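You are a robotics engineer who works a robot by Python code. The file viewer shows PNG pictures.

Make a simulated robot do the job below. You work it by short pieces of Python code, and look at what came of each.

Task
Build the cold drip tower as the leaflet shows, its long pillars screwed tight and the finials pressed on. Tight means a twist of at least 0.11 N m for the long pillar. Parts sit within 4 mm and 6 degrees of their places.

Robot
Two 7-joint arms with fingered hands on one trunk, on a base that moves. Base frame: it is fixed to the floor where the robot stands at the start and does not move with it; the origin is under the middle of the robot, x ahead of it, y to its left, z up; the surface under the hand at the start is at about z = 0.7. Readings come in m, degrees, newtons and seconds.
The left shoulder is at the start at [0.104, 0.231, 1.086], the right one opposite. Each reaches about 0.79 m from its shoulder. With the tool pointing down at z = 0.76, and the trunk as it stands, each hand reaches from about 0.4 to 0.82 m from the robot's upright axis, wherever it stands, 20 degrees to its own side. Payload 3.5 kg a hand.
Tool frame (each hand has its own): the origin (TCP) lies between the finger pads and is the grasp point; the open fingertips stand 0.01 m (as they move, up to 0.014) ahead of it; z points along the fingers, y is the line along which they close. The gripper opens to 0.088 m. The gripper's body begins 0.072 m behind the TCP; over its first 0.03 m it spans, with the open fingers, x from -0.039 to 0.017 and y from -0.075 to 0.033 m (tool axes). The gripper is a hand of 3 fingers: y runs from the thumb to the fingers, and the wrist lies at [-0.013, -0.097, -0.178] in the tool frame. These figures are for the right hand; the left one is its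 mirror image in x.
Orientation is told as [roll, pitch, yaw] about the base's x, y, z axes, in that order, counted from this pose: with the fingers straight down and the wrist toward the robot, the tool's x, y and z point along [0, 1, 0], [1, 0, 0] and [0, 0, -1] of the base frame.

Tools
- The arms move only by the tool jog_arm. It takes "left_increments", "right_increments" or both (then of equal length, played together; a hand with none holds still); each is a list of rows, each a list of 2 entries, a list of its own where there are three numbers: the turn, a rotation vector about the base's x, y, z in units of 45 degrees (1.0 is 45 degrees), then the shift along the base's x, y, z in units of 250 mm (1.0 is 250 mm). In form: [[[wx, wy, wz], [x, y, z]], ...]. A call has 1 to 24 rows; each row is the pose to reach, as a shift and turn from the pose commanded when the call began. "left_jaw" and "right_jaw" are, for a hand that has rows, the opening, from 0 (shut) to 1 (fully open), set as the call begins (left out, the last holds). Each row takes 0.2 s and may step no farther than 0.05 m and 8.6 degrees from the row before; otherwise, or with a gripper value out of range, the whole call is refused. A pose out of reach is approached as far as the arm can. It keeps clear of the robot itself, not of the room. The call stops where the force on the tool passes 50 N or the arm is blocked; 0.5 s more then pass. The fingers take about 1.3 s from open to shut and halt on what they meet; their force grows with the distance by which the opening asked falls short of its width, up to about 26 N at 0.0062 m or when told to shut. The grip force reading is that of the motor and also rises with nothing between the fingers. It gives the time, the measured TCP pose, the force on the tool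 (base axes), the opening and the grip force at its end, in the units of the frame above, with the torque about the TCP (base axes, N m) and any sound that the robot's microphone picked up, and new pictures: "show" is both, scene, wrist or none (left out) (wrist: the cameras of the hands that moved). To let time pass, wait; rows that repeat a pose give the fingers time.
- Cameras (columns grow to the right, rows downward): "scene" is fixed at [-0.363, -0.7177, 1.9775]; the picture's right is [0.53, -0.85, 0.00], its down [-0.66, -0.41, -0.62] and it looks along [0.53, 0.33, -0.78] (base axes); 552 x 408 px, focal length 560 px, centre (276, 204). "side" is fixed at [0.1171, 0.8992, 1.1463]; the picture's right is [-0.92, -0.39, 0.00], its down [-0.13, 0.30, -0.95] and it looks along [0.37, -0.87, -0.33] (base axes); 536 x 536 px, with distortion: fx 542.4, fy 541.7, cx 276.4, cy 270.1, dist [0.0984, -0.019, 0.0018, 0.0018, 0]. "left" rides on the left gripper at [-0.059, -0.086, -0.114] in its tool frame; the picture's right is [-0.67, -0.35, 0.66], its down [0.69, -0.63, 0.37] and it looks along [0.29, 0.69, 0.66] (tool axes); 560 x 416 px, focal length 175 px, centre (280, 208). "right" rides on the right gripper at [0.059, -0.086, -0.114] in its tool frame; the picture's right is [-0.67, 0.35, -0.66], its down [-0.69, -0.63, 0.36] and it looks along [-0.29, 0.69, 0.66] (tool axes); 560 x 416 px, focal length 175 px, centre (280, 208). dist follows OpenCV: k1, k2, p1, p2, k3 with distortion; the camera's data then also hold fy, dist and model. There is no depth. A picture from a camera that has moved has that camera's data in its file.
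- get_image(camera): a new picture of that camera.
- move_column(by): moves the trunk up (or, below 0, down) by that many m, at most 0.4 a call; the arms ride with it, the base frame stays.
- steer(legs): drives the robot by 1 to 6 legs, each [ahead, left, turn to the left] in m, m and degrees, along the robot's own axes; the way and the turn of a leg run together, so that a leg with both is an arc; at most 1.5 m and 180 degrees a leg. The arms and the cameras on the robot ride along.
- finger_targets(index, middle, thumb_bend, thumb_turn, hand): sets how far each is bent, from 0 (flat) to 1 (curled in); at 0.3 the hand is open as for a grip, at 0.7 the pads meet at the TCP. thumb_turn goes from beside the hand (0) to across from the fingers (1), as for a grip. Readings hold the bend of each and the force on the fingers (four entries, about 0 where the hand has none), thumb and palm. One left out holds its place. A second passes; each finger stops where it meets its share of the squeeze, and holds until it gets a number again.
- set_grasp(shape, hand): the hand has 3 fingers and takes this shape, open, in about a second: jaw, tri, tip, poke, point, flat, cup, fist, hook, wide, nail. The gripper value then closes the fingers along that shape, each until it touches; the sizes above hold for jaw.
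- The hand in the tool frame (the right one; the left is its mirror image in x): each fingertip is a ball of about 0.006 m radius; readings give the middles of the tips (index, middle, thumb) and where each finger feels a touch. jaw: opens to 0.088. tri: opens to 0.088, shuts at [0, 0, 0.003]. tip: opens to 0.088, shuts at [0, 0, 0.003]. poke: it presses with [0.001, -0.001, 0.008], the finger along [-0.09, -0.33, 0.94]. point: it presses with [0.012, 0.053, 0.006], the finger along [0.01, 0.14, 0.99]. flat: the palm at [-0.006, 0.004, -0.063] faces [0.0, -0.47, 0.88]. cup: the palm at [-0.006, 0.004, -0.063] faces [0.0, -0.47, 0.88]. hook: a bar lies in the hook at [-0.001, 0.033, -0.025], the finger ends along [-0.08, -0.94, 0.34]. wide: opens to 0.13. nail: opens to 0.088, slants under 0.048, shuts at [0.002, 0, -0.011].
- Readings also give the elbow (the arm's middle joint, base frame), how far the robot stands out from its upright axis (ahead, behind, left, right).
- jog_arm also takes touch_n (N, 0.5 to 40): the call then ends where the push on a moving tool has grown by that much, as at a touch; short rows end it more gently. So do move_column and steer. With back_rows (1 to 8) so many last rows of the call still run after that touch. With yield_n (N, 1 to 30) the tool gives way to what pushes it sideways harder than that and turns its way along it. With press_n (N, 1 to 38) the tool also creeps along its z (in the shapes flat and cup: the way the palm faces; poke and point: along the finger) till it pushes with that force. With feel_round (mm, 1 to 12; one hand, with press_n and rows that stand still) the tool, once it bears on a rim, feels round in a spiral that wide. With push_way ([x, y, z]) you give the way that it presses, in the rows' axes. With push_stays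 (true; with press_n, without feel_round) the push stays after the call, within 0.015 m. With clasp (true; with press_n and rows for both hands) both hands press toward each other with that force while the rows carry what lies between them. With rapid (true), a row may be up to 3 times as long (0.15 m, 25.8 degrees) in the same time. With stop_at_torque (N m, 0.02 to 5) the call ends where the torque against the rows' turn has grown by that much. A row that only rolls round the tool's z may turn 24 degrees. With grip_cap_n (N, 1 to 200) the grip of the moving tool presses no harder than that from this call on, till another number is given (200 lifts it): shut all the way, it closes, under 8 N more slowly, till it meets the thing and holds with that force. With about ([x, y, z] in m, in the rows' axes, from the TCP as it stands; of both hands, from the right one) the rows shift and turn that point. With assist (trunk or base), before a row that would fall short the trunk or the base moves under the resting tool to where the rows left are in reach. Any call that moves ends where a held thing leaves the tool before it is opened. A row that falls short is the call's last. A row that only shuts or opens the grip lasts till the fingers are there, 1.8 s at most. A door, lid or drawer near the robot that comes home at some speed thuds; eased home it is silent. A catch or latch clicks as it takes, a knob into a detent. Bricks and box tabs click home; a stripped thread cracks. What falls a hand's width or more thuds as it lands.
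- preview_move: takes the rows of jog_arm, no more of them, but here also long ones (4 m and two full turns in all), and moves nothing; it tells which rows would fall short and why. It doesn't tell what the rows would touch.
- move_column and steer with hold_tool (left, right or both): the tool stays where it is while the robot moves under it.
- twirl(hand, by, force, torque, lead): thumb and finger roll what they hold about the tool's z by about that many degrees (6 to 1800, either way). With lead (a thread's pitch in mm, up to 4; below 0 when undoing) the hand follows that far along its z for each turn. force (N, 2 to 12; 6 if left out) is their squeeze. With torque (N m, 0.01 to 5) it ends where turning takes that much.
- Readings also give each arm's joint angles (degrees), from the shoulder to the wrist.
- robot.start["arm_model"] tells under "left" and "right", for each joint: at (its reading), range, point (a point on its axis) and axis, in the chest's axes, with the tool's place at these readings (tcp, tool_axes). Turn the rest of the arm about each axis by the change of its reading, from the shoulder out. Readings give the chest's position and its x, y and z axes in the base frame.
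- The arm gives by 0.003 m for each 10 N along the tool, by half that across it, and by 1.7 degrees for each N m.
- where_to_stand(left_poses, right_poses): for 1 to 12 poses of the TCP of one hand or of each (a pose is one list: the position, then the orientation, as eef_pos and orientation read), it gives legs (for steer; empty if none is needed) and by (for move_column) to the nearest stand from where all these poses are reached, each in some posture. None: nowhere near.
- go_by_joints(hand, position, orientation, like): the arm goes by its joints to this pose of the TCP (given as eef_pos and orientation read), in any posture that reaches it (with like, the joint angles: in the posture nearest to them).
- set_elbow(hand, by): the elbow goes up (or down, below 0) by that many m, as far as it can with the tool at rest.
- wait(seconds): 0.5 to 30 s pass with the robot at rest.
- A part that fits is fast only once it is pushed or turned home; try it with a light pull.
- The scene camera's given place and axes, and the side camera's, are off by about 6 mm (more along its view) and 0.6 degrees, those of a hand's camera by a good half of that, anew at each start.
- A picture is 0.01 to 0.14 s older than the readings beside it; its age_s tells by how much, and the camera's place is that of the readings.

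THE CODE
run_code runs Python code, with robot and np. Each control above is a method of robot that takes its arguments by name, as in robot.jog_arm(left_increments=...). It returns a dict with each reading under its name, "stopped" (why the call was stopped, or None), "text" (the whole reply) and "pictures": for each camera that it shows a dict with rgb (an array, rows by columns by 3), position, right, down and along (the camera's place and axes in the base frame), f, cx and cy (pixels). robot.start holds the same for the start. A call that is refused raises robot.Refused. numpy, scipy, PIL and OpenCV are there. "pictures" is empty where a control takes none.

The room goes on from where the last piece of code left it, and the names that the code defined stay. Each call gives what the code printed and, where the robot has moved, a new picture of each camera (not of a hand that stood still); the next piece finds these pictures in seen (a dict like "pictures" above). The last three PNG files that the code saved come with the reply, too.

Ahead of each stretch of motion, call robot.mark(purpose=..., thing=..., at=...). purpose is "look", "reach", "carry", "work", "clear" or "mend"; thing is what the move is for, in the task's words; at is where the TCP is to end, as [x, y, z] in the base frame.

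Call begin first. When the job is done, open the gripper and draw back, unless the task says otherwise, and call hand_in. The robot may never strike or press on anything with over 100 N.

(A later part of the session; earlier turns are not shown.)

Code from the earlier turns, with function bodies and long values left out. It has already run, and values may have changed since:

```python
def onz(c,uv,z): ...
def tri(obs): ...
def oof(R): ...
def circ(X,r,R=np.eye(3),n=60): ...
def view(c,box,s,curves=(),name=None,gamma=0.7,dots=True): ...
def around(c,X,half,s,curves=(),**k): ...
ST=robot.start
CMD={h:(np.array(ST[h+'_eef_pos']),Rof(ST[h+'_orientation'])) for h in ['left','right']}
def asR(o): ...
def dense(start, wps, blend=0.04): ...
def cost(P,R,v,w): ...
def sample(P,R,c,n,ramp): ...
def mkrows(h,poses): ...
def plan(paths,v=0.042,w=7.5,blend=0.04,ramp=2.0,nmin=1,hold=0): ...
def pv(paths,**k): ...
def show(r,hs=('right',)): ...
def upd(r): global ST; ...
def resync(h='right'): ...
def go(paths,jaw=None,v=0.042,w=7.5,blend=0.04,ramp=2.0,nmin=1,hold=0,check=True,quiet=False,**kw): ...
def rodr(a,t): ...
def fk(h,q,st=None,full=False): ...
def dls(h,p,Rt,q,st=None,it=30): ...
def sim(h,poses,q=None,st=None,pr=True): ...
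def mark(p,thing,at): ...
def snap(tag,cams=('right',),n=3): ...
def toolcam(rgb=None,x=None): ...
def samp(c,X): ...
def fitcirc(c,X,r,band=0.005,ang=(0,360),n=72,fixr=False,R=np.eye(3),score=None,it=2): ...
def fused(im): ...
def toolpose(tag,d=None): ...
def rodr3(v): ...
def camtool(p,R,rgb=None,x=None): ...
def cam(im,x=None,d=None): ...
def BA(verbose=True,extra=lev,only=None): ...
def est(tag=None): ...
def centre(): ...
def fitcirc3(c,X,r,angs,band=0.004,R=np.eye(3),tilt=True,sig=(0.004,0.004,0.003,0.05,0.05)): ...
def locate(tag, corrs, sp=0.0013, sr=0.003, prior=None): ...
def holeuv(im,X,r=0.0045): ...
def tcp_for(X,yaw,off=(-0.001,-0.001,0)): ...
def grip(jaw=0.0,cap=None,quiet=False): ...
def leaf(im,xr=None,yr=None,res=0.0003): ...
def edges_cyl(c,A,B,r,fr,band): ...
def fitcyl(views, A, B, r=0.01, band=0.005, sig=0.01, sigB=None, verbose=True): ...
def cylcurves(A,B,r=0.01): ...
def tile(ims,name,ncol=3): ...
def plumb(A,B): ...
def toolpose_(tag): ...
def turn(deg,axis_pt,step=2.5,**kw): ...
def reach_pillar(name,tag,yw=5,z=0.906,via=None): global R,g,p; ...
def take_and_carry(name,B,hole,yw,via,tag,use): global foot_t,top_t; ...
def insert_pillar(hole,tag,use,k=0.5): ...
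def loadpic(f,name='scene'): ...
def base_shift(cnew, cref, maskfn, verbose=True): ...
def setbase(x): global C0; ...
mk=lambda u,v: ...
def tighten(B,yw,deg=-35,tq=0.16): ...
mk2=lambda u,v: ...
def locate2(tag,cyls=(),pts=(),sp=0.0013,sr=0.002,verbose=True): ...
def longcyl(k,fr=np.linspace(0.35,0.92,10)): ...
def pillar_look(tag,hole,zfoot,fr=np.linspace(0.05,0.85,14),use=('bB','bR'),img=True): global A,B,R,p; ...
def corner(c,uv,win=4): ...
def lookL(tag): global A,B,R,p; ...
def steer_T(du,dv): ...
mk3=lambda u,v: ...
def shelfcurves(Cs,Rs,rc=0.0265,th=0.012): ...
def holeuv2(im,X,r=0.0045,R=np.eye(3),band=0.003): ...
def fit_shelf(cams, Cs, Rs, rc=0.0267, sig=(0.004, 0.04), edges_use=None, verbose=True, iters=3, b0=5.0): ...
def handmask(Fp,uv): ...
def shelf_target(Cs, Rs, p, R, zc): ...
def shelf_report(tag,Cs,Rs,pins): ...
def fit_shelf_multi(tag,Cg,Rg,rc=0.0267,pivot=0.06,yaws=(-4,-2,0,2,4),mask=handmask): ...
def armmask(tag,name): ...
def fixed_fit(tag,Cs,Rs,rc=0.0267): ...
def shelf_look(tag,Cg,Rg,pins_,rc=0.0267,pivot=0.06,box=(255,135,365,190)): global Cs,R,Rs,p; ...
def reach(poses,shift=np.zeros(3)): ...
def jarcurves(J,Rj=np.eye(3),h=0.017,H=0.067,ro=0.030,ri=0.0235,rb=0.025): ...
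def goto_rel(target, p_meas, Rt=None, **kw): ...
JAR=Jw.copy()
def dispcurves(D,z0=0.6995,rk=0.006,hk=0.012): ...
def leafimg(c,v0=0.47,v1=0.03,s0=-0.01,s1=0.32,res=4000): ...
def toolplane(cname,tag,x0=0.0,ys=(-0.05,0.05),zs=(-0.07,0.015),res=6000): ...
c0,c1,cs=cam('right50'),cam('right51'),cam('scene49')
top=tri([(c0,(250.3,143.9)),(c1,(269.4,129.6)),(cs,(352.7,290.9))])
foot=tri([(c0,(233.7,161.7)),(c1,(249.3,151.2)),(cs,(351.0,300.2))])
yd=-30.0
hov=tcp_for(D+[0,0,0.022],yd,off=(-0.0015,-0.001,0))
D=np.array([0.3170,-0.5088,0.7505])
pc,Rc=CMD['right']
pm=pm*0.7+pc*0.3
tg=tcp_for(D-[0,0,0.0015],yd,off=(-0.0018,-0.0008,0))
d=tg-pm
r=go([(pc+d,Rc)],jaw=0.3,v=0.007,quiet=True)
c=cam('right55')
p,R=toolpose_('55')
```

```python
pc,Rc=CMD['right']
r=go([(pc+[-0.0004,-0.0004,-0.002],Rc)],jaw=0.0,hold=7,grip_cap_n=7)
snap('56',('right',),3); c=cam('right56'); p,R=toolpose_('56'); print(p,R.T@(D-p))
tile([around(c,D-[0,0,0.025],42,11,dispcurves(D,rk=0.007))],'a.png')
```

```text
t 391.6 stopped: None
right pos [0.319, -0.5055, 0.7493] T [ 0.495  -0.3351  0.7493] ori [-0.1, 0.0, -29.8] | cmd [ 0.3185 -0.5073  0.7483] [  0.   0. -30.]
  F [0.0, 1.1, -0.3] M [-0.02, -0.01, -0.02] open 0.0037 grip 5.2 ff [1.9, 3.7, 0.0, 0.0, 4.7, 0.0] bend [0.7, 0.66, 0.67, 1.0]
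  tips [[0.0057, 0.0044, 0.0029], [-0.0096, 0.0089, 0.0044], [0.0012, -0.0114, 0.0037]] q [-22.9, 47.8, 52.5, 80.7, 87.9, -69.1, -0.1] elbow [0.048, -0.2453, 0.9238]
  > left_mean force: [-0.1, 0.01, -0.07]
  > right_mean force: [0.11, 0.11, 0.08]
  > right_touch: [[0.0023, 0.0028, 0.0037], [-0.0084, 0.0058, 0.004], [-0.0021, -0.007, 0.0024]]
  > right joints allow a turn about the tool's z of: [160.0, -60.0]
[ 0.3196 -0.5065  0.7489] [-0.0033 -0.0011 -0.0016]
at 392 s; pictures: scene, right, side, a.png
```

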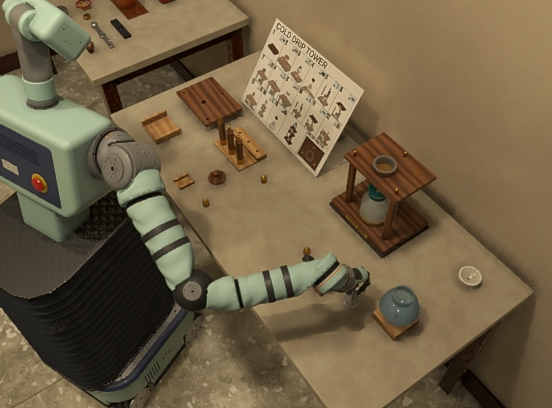

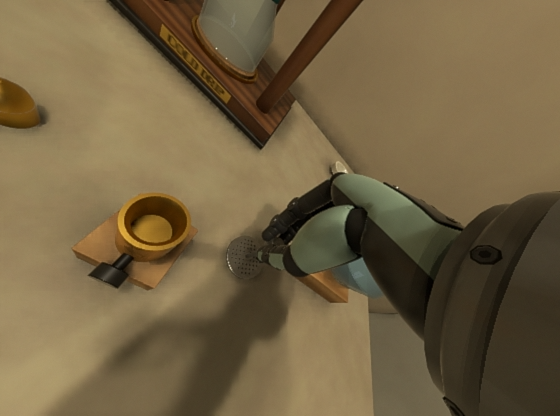

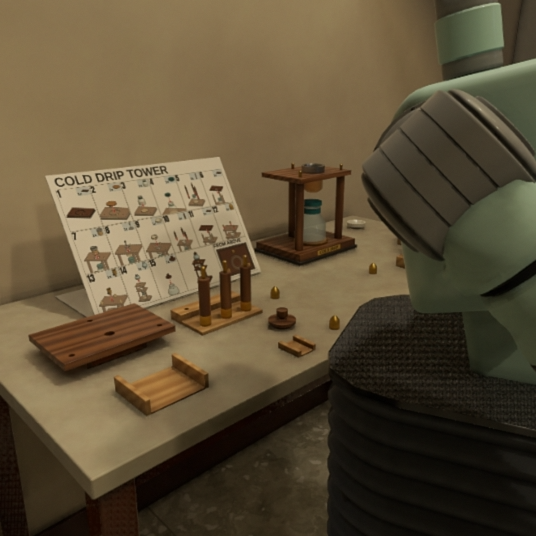

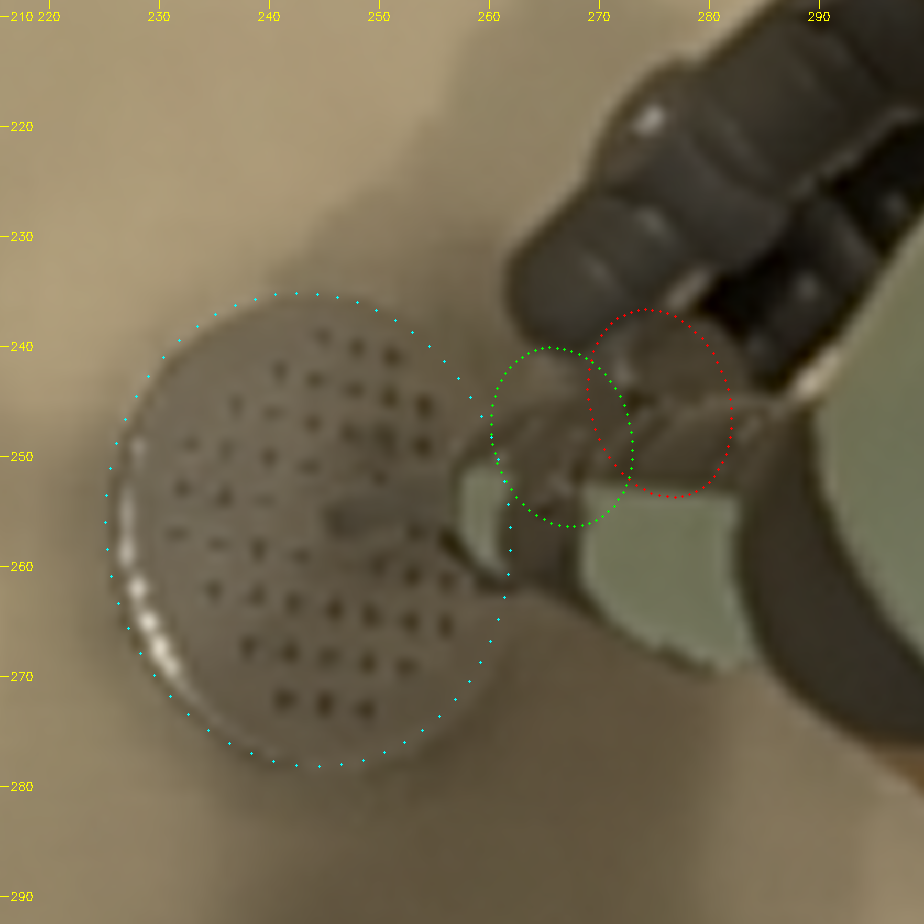

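```python
for k in range(2):
    r=upd(robot.wait(seconds=0.6)); print(r['right_finger forces'],r['right_opening'],r['right_fingertips'],r['right_touch'],r['right_bend'])
snap('57',('right',),3); c=cam('right57'); p,R=toolpose_('57'); print(p,R.T@(D-p))
tile([view(cam('right56'),(240,215,300,275),15,dispcurves(D,rk=0.007)),view(c,(240,215,300,275),15,dispcurves(D,rk=0.007))],'a.png')
```

```text
[1.9, 3.7, 0.0, 0.1, 4.8, 0.0] 0.0031 [[0.0057, 0.0044, 0.0029], [-0.0096, 0.0089, 0.0044], [0.0012, -0.0114, 0.0037]] [[0.0023, 0.0027, 0.0026], [-0.0075, 0.0063, 0.0046], [-0.0024, -0.0073, 0.0027]] [0.7, 0.66, 0.68, 1.0]
[1.9, 3.7, 0.1, 0.0, 4.8, 0.1] 0.0031 [[0.0057, 0.0044, 0.0029], [-0.0096, 0.0089, 0.0044], [0.0012, -0.0114, 0.0037]] [[0.0023, 0.0032, 0.0023], [-0.0086, 0.0057, 0.0049], [-0.0015, -0.0069, 0.0032]] [0.7, 0.66, 0.68, 1.0]
[ 0.3196 -0.5066  0.7489] [-0.0032 -0.0011 -0.0016]
at 393 s; pictures: scene, side, a.png
```

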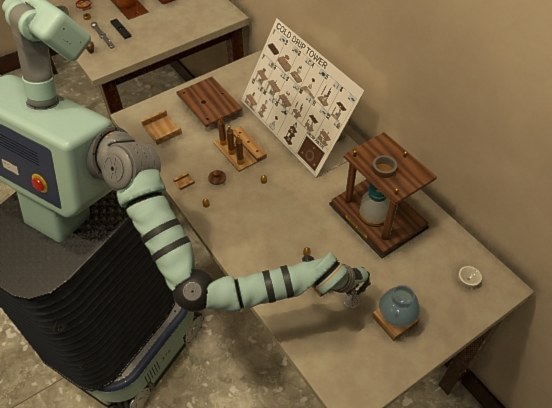

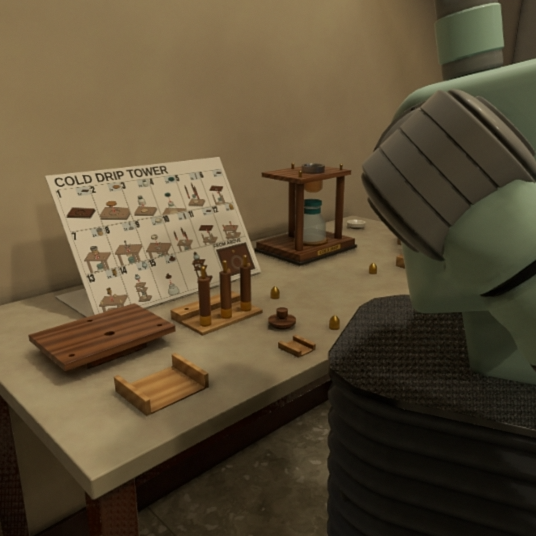

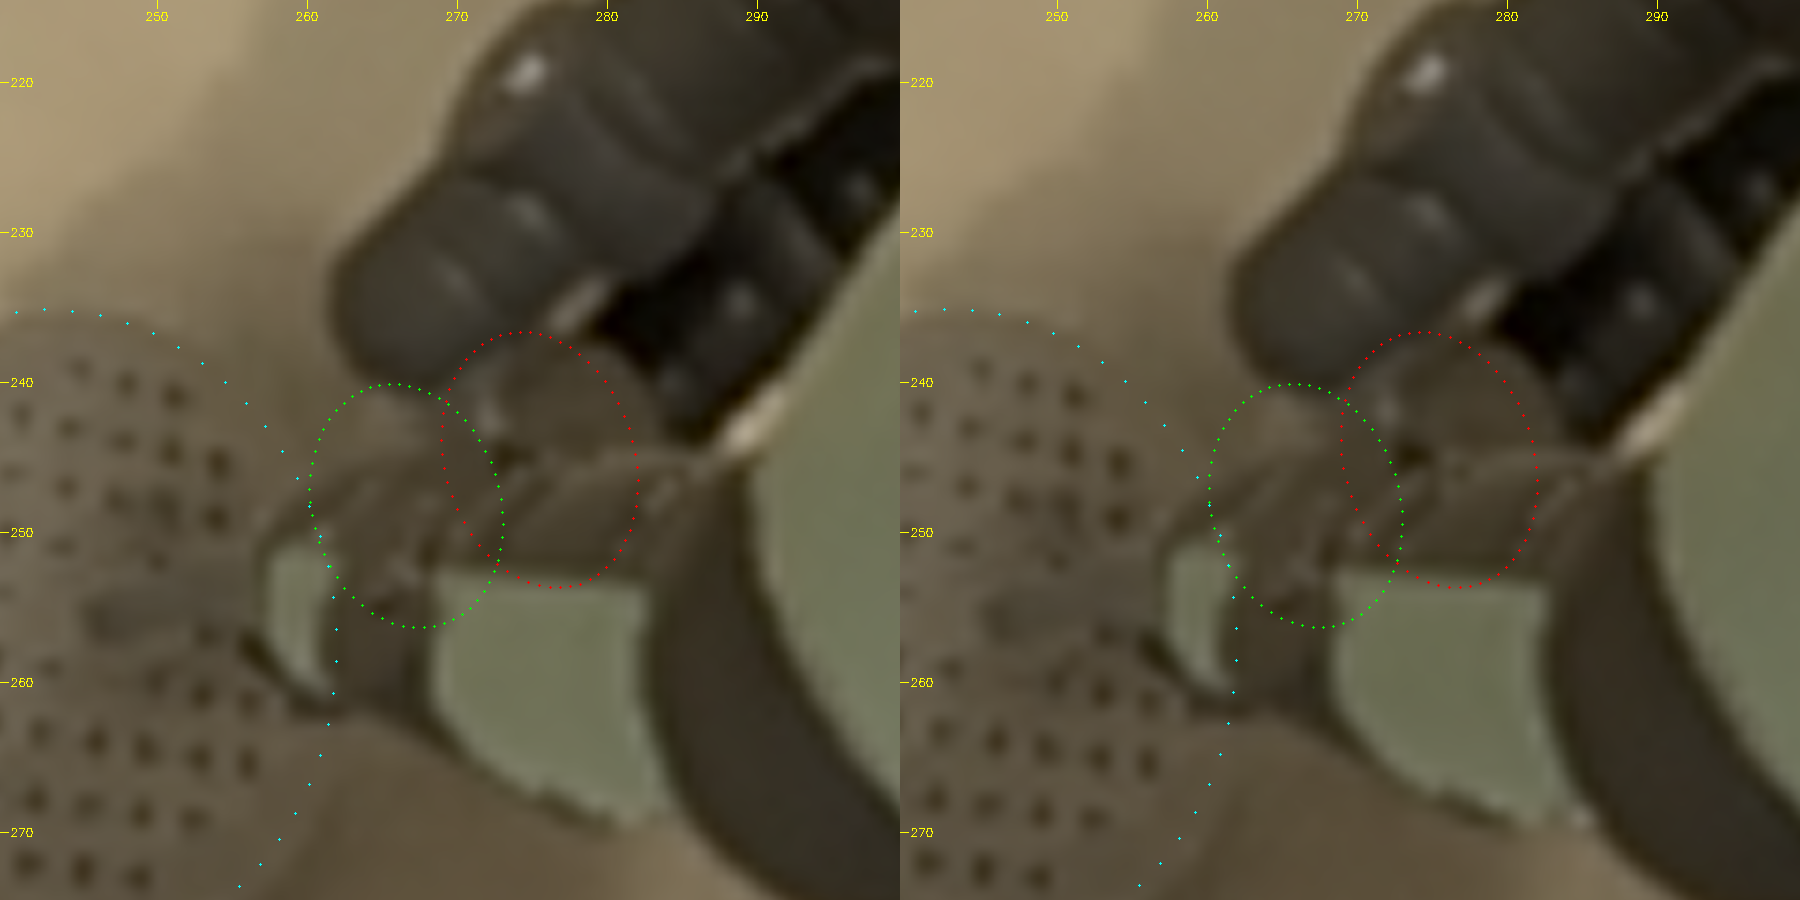

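```python
a=fitcirc(c,np.r_[D[:2],0.7025],0.021,band=0.003,ang=(40,260),fixr=True,it=3); Dt=R.T@(a[0]-p); print(Dt,a[3])
b=fitcirc(cam('scene54'),JAR,0.024,band=0.003,it=3); print(b[0],b[1])
yt=-28.0
tg=np.r_[JAR[:2],0.9337+0.003+0.006]-asR(yt)@Dt; print(tg)
pc,Rc=CMD['right']
mark('carry','disperser',tg-[0,0,0.052])
r=go([(pc+[0,0,0.12],Rc,0.08),(np.r_[0.42,-0.475,1.02],yt,0.09),(tg+[0,0,0.032],yt,0.025),(tg,yt)],v=0.036)
snap('58',('right','side','scene'),3); c=cam('right58'); p,R=toolpose_('58'); Dw=p+R@Dt; print(p,oof(R),Dw)
cv=[circ(Dw,0.021),circ(JAR,0.024),circ(JAR,0.03)]
tile([around(c,Dw,50,9,cv),around(cam('side58'),Dw+[0,0,0.02],25,18,cv)],'a.png')
```

```text
[-0.0045 -0.0006  0.0464] 0.0002660738831206915
[ 0.5793 -0.4447  0.9337] 0.02412065273932065
[ 0.5824 -0.4416  0.9891]
t 397.0 stopped: None
right pos [0.5799, -0.4413, 0.989] T [ 0.7082 -0.1716  0.989 ] ori [-0.1, 0.1, -27.8] | cmd [ 0.5824 -0.4416  0.9891] [  0.   0. -28.]
  F [-0.8, -0.3, -0.4] M [0.0, -0.04, 0.03] open 0.0042 grip 4.7 ff [1.5, 5.4, 0.0, 0.1, 5.4, 0.0] bend [0.71, 0.66, 0.67, 1.0]
  tips [[0.0057, 0.0044, 0.0029], [-0.0091, 0.0101, 0.0035], [0.0003, -0.009, 0.0033]] q [-35.9, 110.9, 38.9, 66.7, 120.9, -59.6, 27.9] elbow [0.2259, -0.2898, 1.1722]
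  > right_touch: [[0.0013, 0.0027, 0.0037], [-0.008, 0.0074, 0.0044], [-0.0014, -0.0058, 0.0036]]
  > right joints allow a turn about the tool's z of: [90.0, -30.0]
[ 0.5807 -0.441   0.9885] [ -0.003    0.0923 -27.7466] [ 0.578  -0.4447  0.9421]
at 397 s; pictures: scene, right, side, a.png
```

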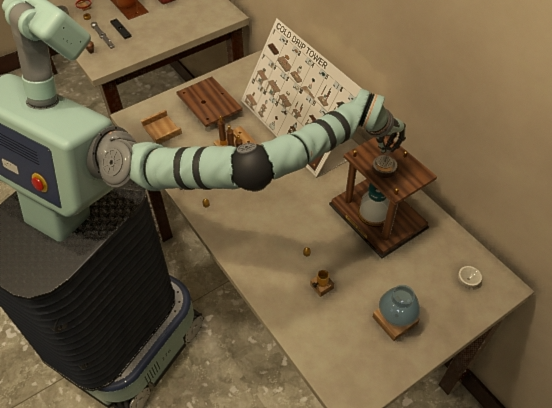

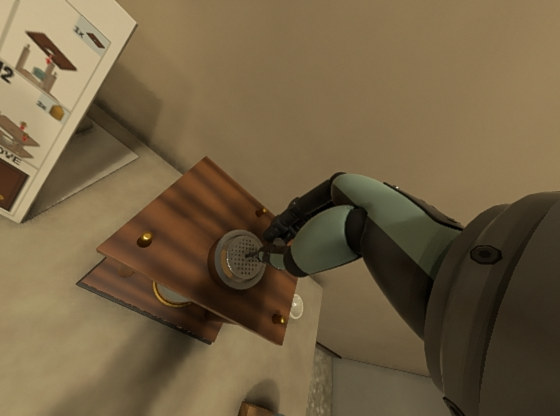

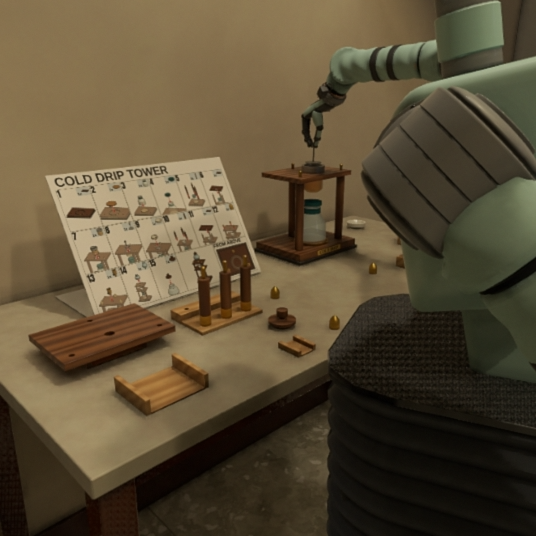

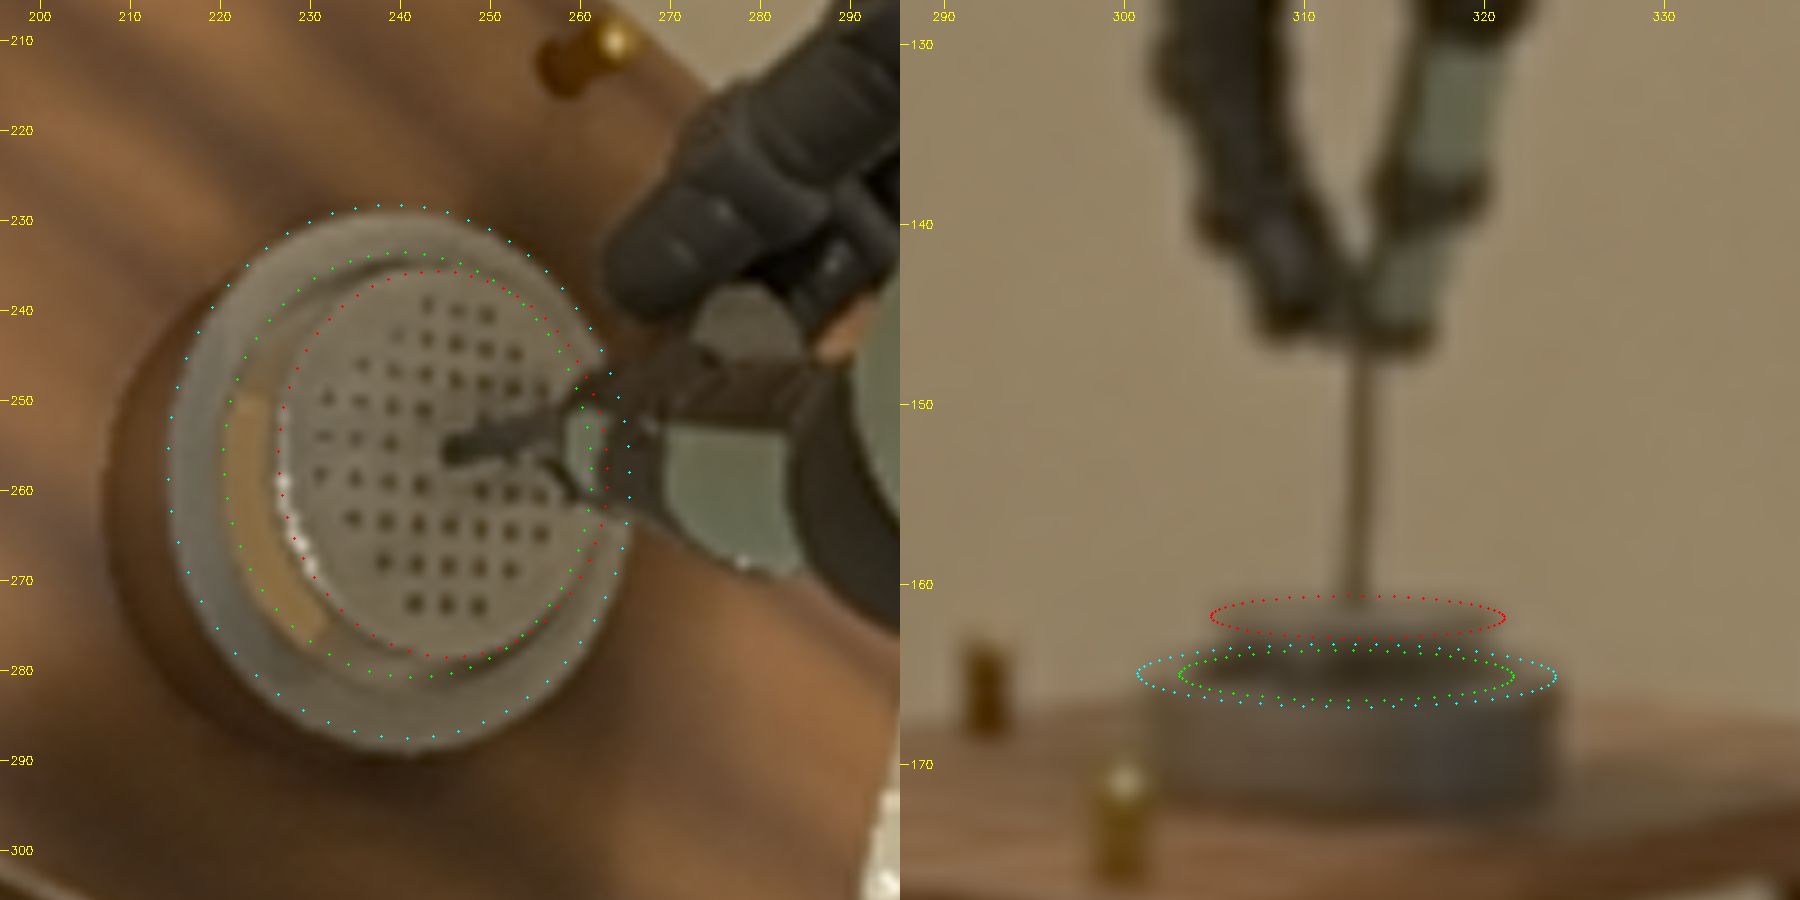

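```python
pc,Rc=CMD['right']
d=np.array([0.0002,-0.0010,0])
mark('carry','disperser',np.r_[(pc+d)[:2],0.926])
r=go([(pc+d-[0,0,0.003],Rc,0.001),(np.r_[(pc+d)[:2],0.9255],Rc)],v=0.005,touch_n=3.2)
snap('59',('right','side','scene'),3); c=cam('right59'); p,R=toolpose_('59'); Dw=p+R@Dt; print(p,oof(R),Dw)
cv=[circ(Dw,0.021),circ(JAR,0.024),circ(JAR,0.03)]
tile([around(c,JAR,50,9,cv),around(cam('side59'),JAR-[0,0,0.015],30,15,cv)],'a.png')
```

```text
t 400.1 stopped: stopped in row 13 (right hand): the force on the tool changed by as much as was asked; the commanded pose now lies on the row's line, as far along as the tool got
right pos [0.5819, -0.4417, 0.9369] T [ 0.7102 -0.1712  0.9369] ori [-0.1, 0.0, -27.8] | cmd [ 0.5819 -0.4417  0.9369] [ -0.1   0.  -27.8]
  F [0.3, 0.8, 0.8] M [0.0, 0.02, 0.01] open 0.0056 grip 5.6 ff [1.5, 6.0, 0.1, 0.1, 5.8, 0.1] bend [0.71, 0.66, 0.67, 1.0]
  tips [[0.0057, 0.0044, 0.0029], [-0.008, 0.0101, 0.0037], [0.0005, -0.0105, 0.0021]] q [-41.7, 113.5, 32.2, 68.2, 123.5, -46.1, 23.8] elbow [0.2331, -0.2875, 1.1719]
  > right_touch: [[0.001, 0.0031, 0.0024], [-0.0086, 0.0059, 0.0038], [-0.0015, -0.006, 0.0029]]
  > right joints allow a turn about the tool's z of: [90.0, -20.0]
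  > stopped in row 13 (right hand): the force on the tool changed by as much as was asked; the commanded pose now lies on the row's line, as far along as the tool got
[ 0.5817 -0.4417  0.9373] [ -0.0013   0.0373 -27.7559] [ 0.579  -0.4455  0.8909]
at 400 s; pictures: scene, right, side, a.png
```

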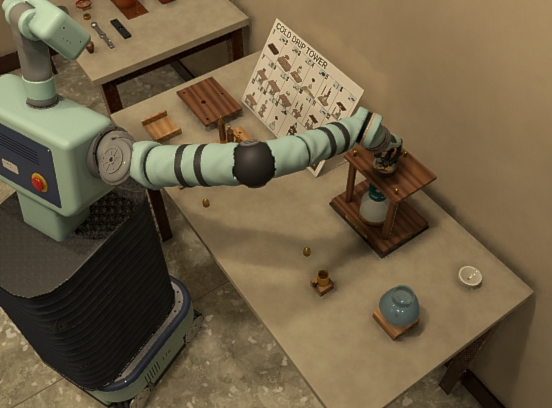

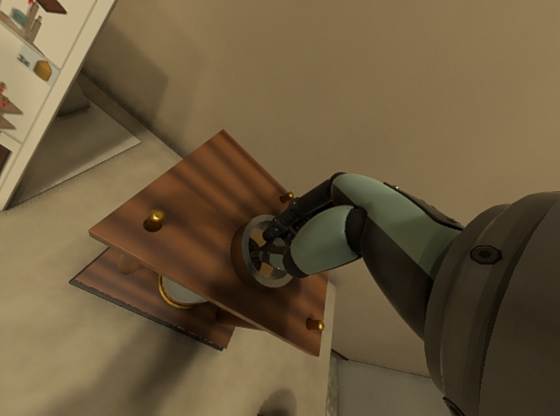

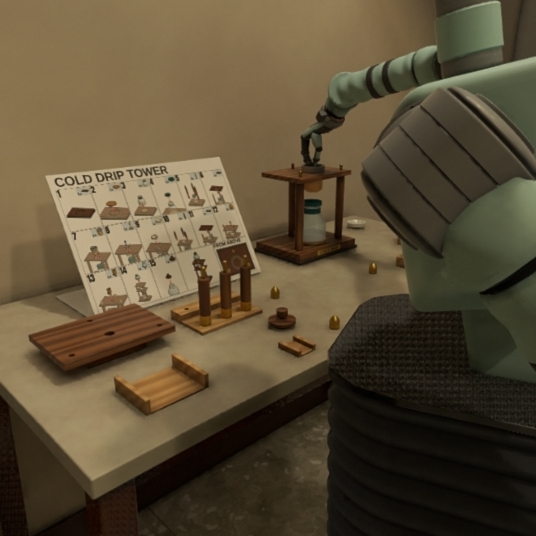

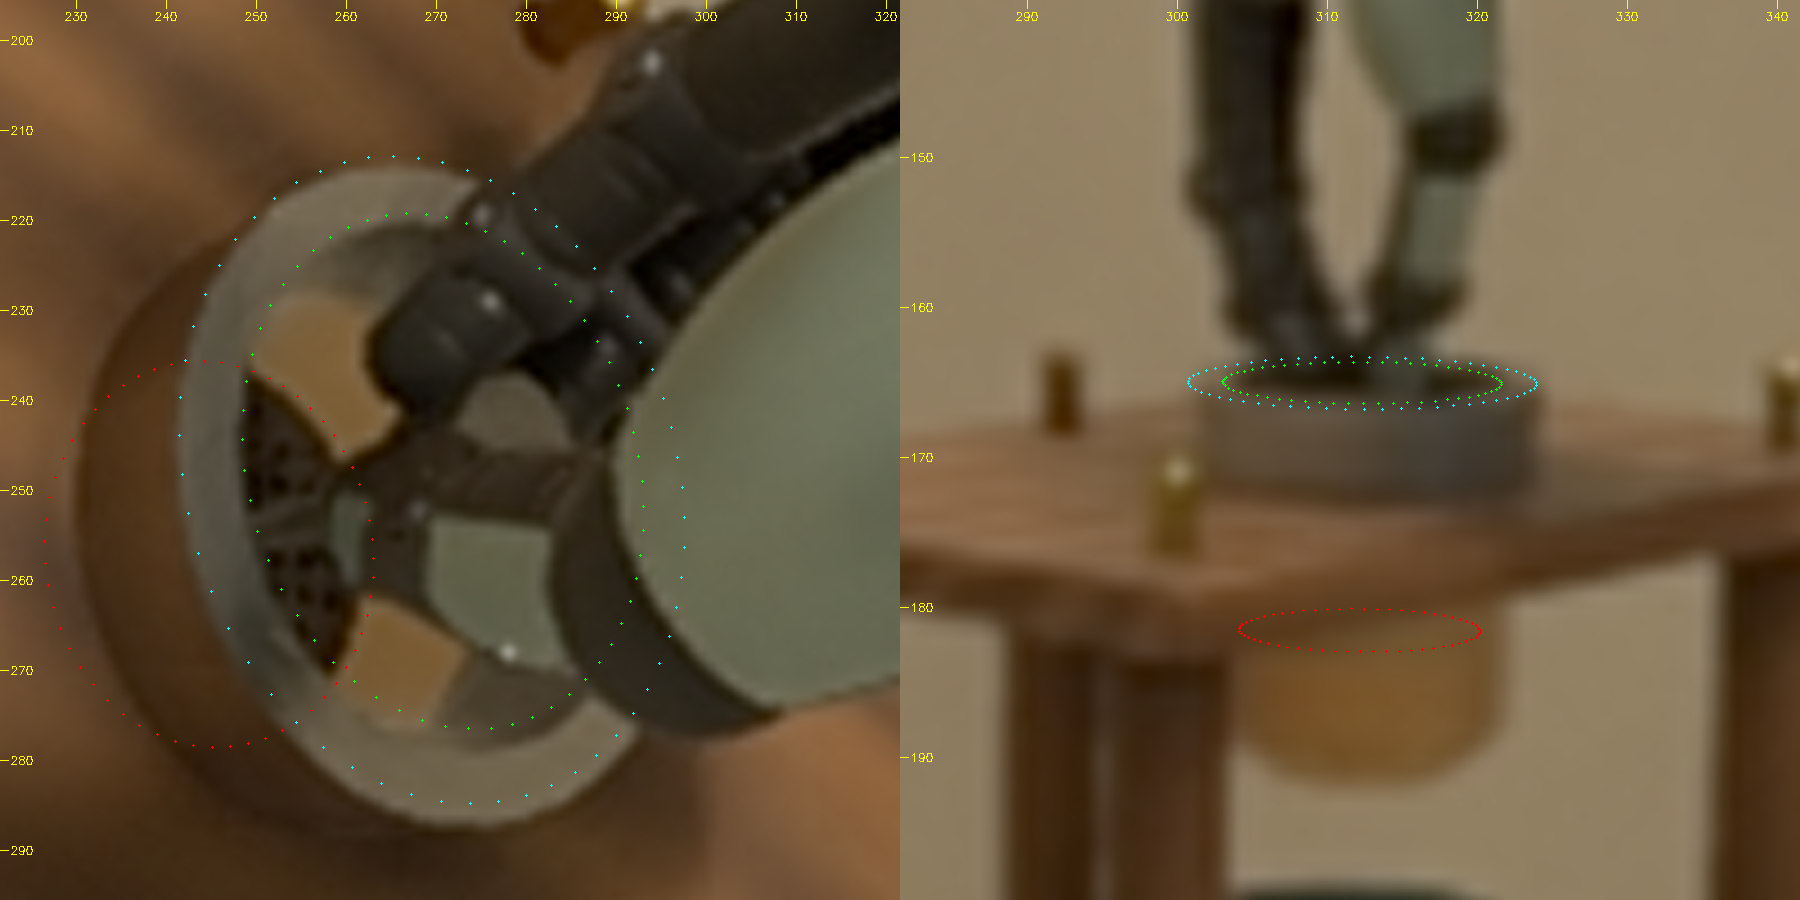

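```python
r=upd(robot.wait(seconds=1.0)); print(r['right_mean force'],r['right_moment'],r['right_finger forces'])
snap('60',('right','side'),8)
def stretch(im):
    im=im.astype(np.float32); lo,hi=np.percentile(im,1),np.percentile(im,99); return (255*np.clip((im-lo)/(hi-lo),0,1)).astype(np.uint8)
a=view(cam('side60'),(298,175,328,195),20,[]); b=view(cam('side54'),(298,175,328,195),20,[]); d_=view(cam('side52'),(298,150,328,175),20,[])
tile([a,b,d_],'a.png')
tile([stretch(view(cam('right50'),(190,215,280,295),7,[],gamma=1)),stretch(view(cam('right52'),(205,205,300,290),7,[],gamma=1)),stretch(view(cam('right53'),(235,205,305,285),7,[],gamma=1))],'b.png')
```

```text
[-0.23, 0.42, -0.39] [0.01, -0.02, 0.03] [1.3, 5.3, 0.0, 0.1, 5.1, 0.0]
at 401 s; pictures: scene, side, a.png, b.png
```

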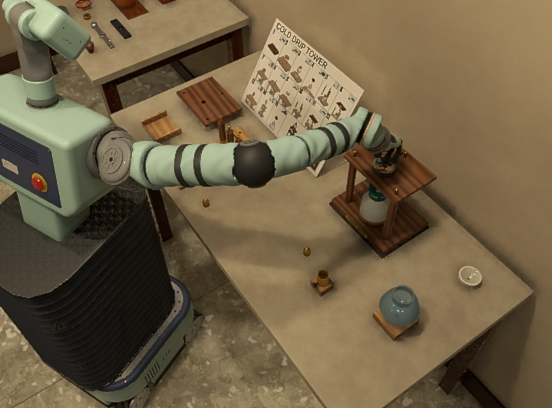

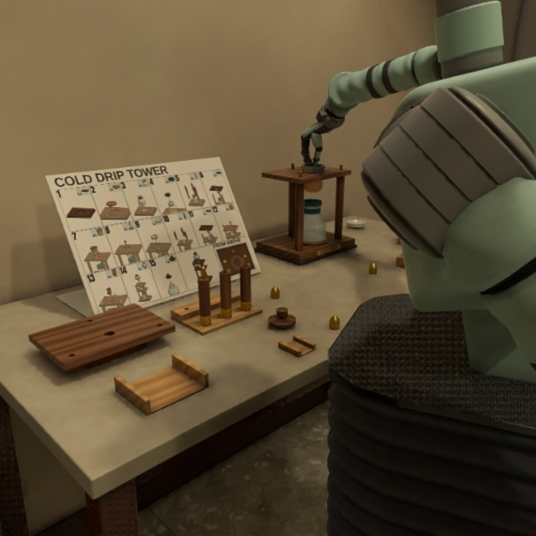

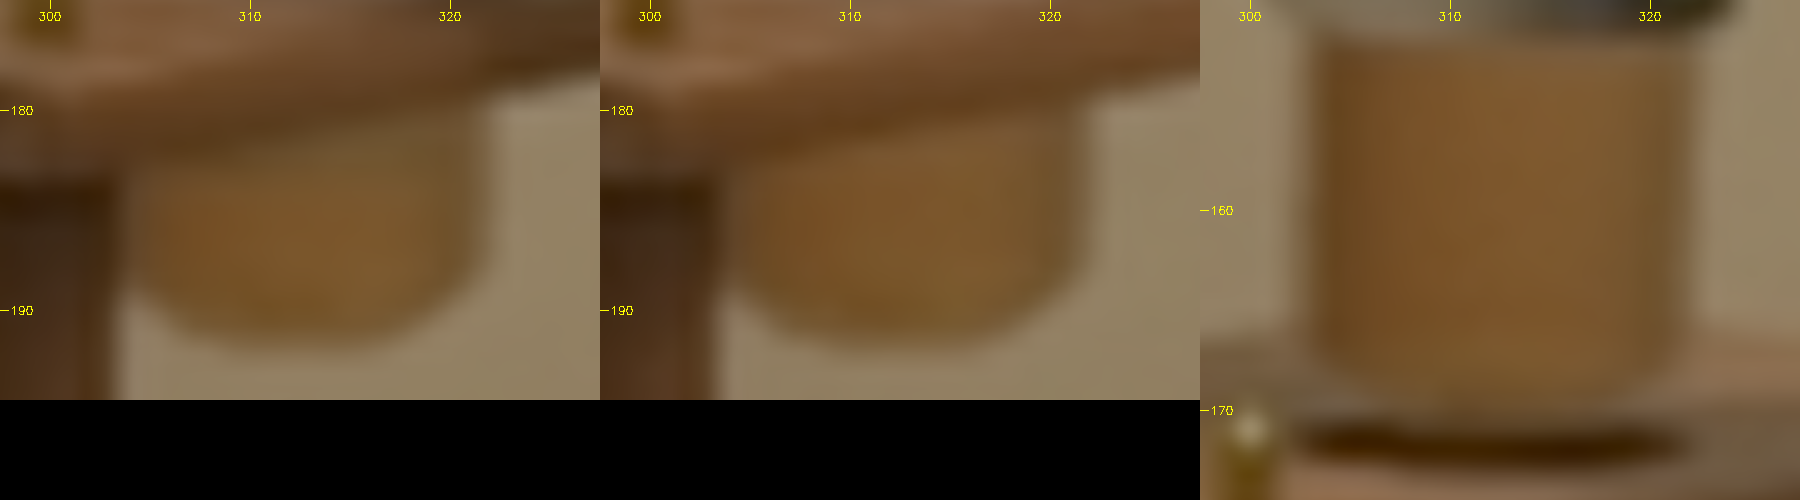

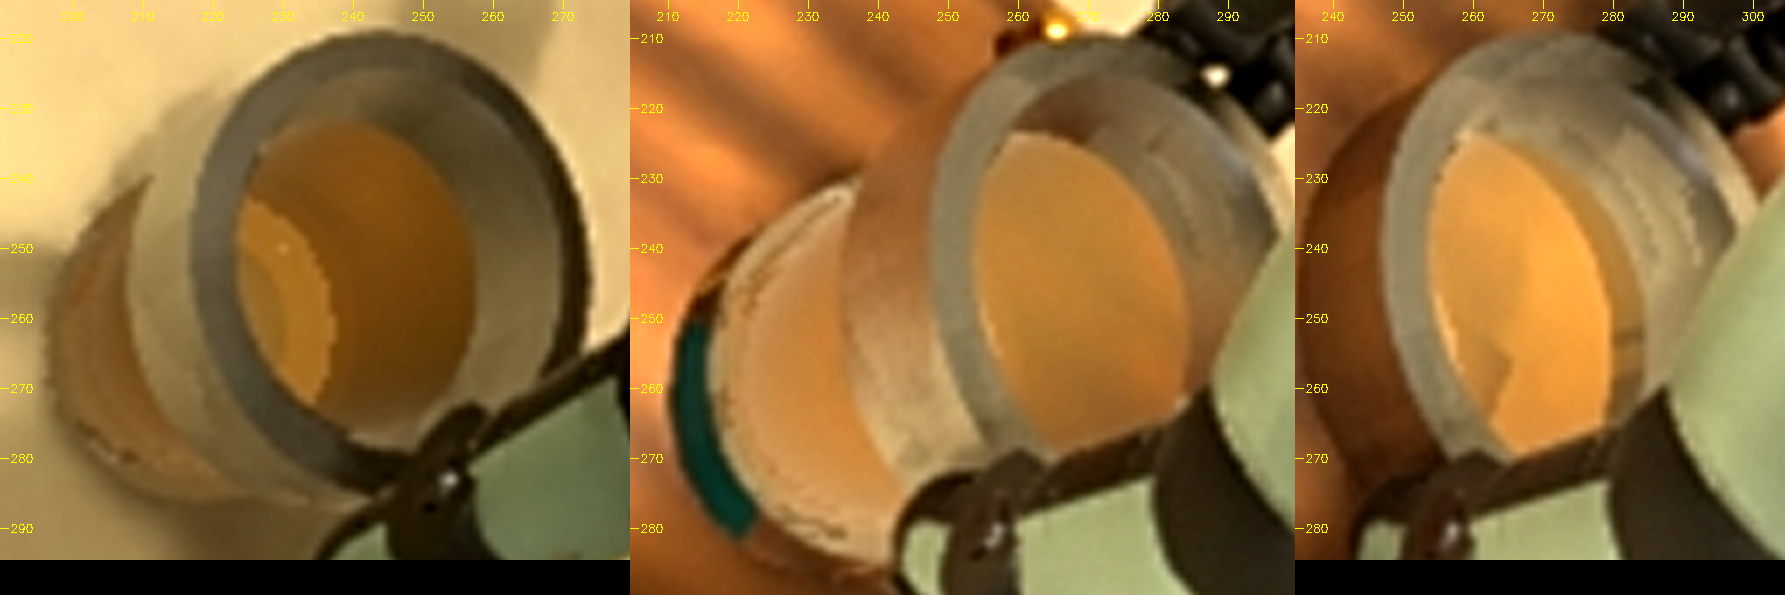

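```python
pc,Rc=CMD['right']
mark('carry','disperser',np.r_[pc[:2],0.924])
r=go([(np.r_[pc[0]-0.0003,pc[1]+0.0002,0.9215],Rc)],v=0.003,touch_n=4.0)
snap('61',('right','side','scene'),3); c=cam('right61'); p,R=toolpose_('61'); Dw=p+R@Dt; print(p,oof(R),Dw)
cv=[circ(Dw,0.021),circ(JAR,0.024),circ(JAR,0.03)]
tile([around(c,JAR,50,9,cv),around(cam('side61'),JAR-[0,0,0.015],30,15,cv)],'a.png')
```

```text
t 402.3 stopped: stopped in row 3 (right hand): the force on the tool changed by as much as was asked; the commanded pose now lies on the row's line, as far along as the tool got
right pos [0.5817, -0.4411, 0.9364] T [ 0.7098 -0.1707  0.9364] ori [-0.1, 0.0, -27.8] | cmd [ 0.5817 -0.4411  0.9364] [ -0.1   0.  -27.8]
  F [-0.9, -0.3, 1.8] M [-0.04, -0.04, 0.01] open 0.0038 grip 6.9 ff [1.7, 8.9, 0.0, 0.0, 6.9, 0.1] bend [0.7, 0.67, 0.67, 1.0]
  tips [[0.0057, 0.0044, 0.0029], [-0.0099, 0.0088, 0.0042], [0.0005, -0.0105, 0.0021]] q [-41.7, 113.6, 32.0, 68.5, 123.2, -45.8, 24.1] elbow [0.2336, -0.2857, 1.1747]
  > right_touch: [[0.002, 0.003, 0.0024], [-0.0075, 0.0057, 0.0042], [-0.0019, -0.006, 0.0022]]
  > right joints allow a turn about the tool's z of: [90.0, -20.0]
  > stopped in row 3 (right hand): the force on the tool changed by as much as was asked; the commanded pose now lies on the row's line, as far along as the tool got
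[ 0.5821 -0.441   0.9364] [ -0.0017  -0.0487 -27.7712] [ 0.5794 -0.4447  0.89  ]
at 402 s; pictures: scene, side, a.png
```

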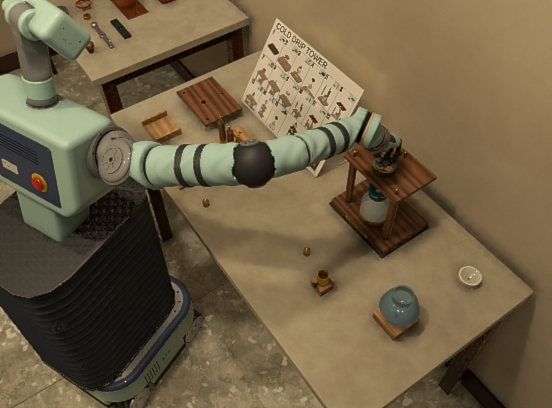

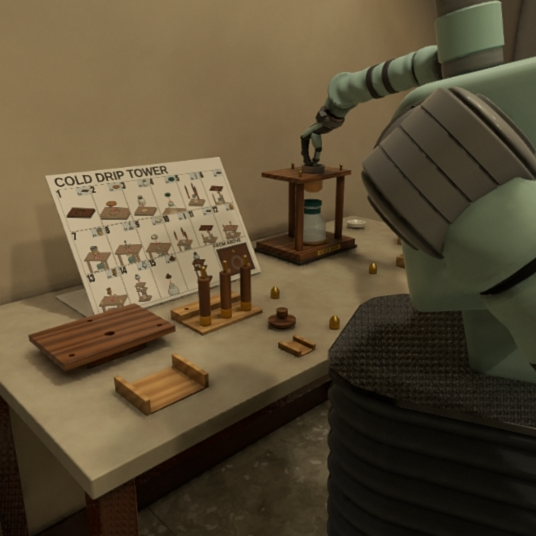

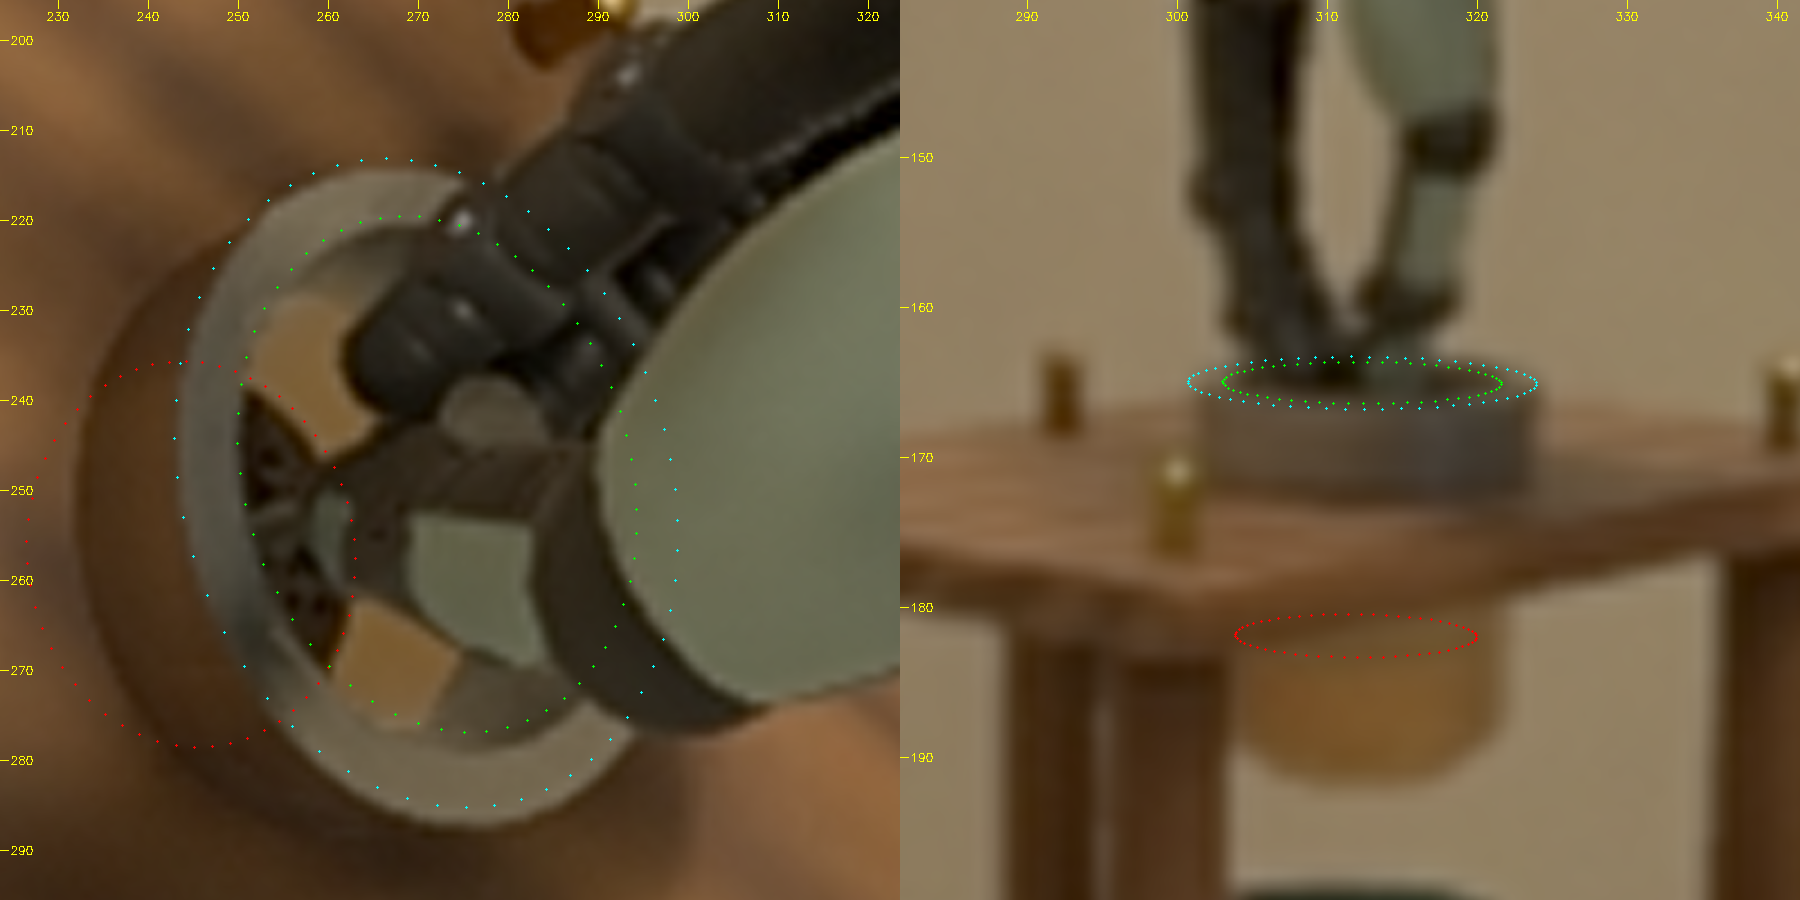

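```python
pc,Rc=CMD['right']
mark('clear','disperser',pc+[0,0,0.05])
r=grip(0.2,quiet=True); print(r['right_opening'],r['right_wrist_force'],r['right_finger forces'])
r=go([(pc+[0,0,0.05],Rc)],v=0.02)
snap('62',('right','side','scene'),4); c=cam('right62')
K=np.array([0.5790,-0.4452,0.938])
cv=[circ(K,0.007),circ(K-[0,0,0.048],0.021),circ(JAR,0.024)]
tile([around(c,JAR,40,11,cv),around(cam('side62'),JAR-[0,0,0.015],28,16,cv)],'a.png')
tile([around(cam('scene62'),JAR,25,16,cv)],'b.png')
```

```text
0.018 [-1.9, 0.7, 3.2] [1.0, 3.3, 0.1, 0.1, 1.0, 0.0]
t 405.2 stopped: None
right pos [0.5813, -0.4424, 0.9886] T [ 0.7099 -0.1721  0.9886] ori [0.0, 0.1, -27.8] | cmd [ 0.5817 -0.4411  0.9864] [ -0.1   0.  -27.8]
  F [0.6, -0.4, 0.5] M [-0.01, 0.01, -0.01] open 0.0181 grip 0.1 ff [0.2, 0.1, 0.0, 0.0, 0.0, 0.0] bend [0.62, 0.61, 0.62, 1.0]
  tips [[0.0053, 0.0146, 0.0026], [-0.0101, 0.0158, 0.0037], [0.0005, -0.0153, 0.0029]] q [-34.4, 111.7, 36.1, 65.8, 122.4, -58.8, 26.7] elbow [0.2268, -0.2873, 1.1716]
  > right joints allow a turn about the tool's z of: [90.0, -20.0]
at 405 s; pictures: scene, right, side, a.png, b.png
```

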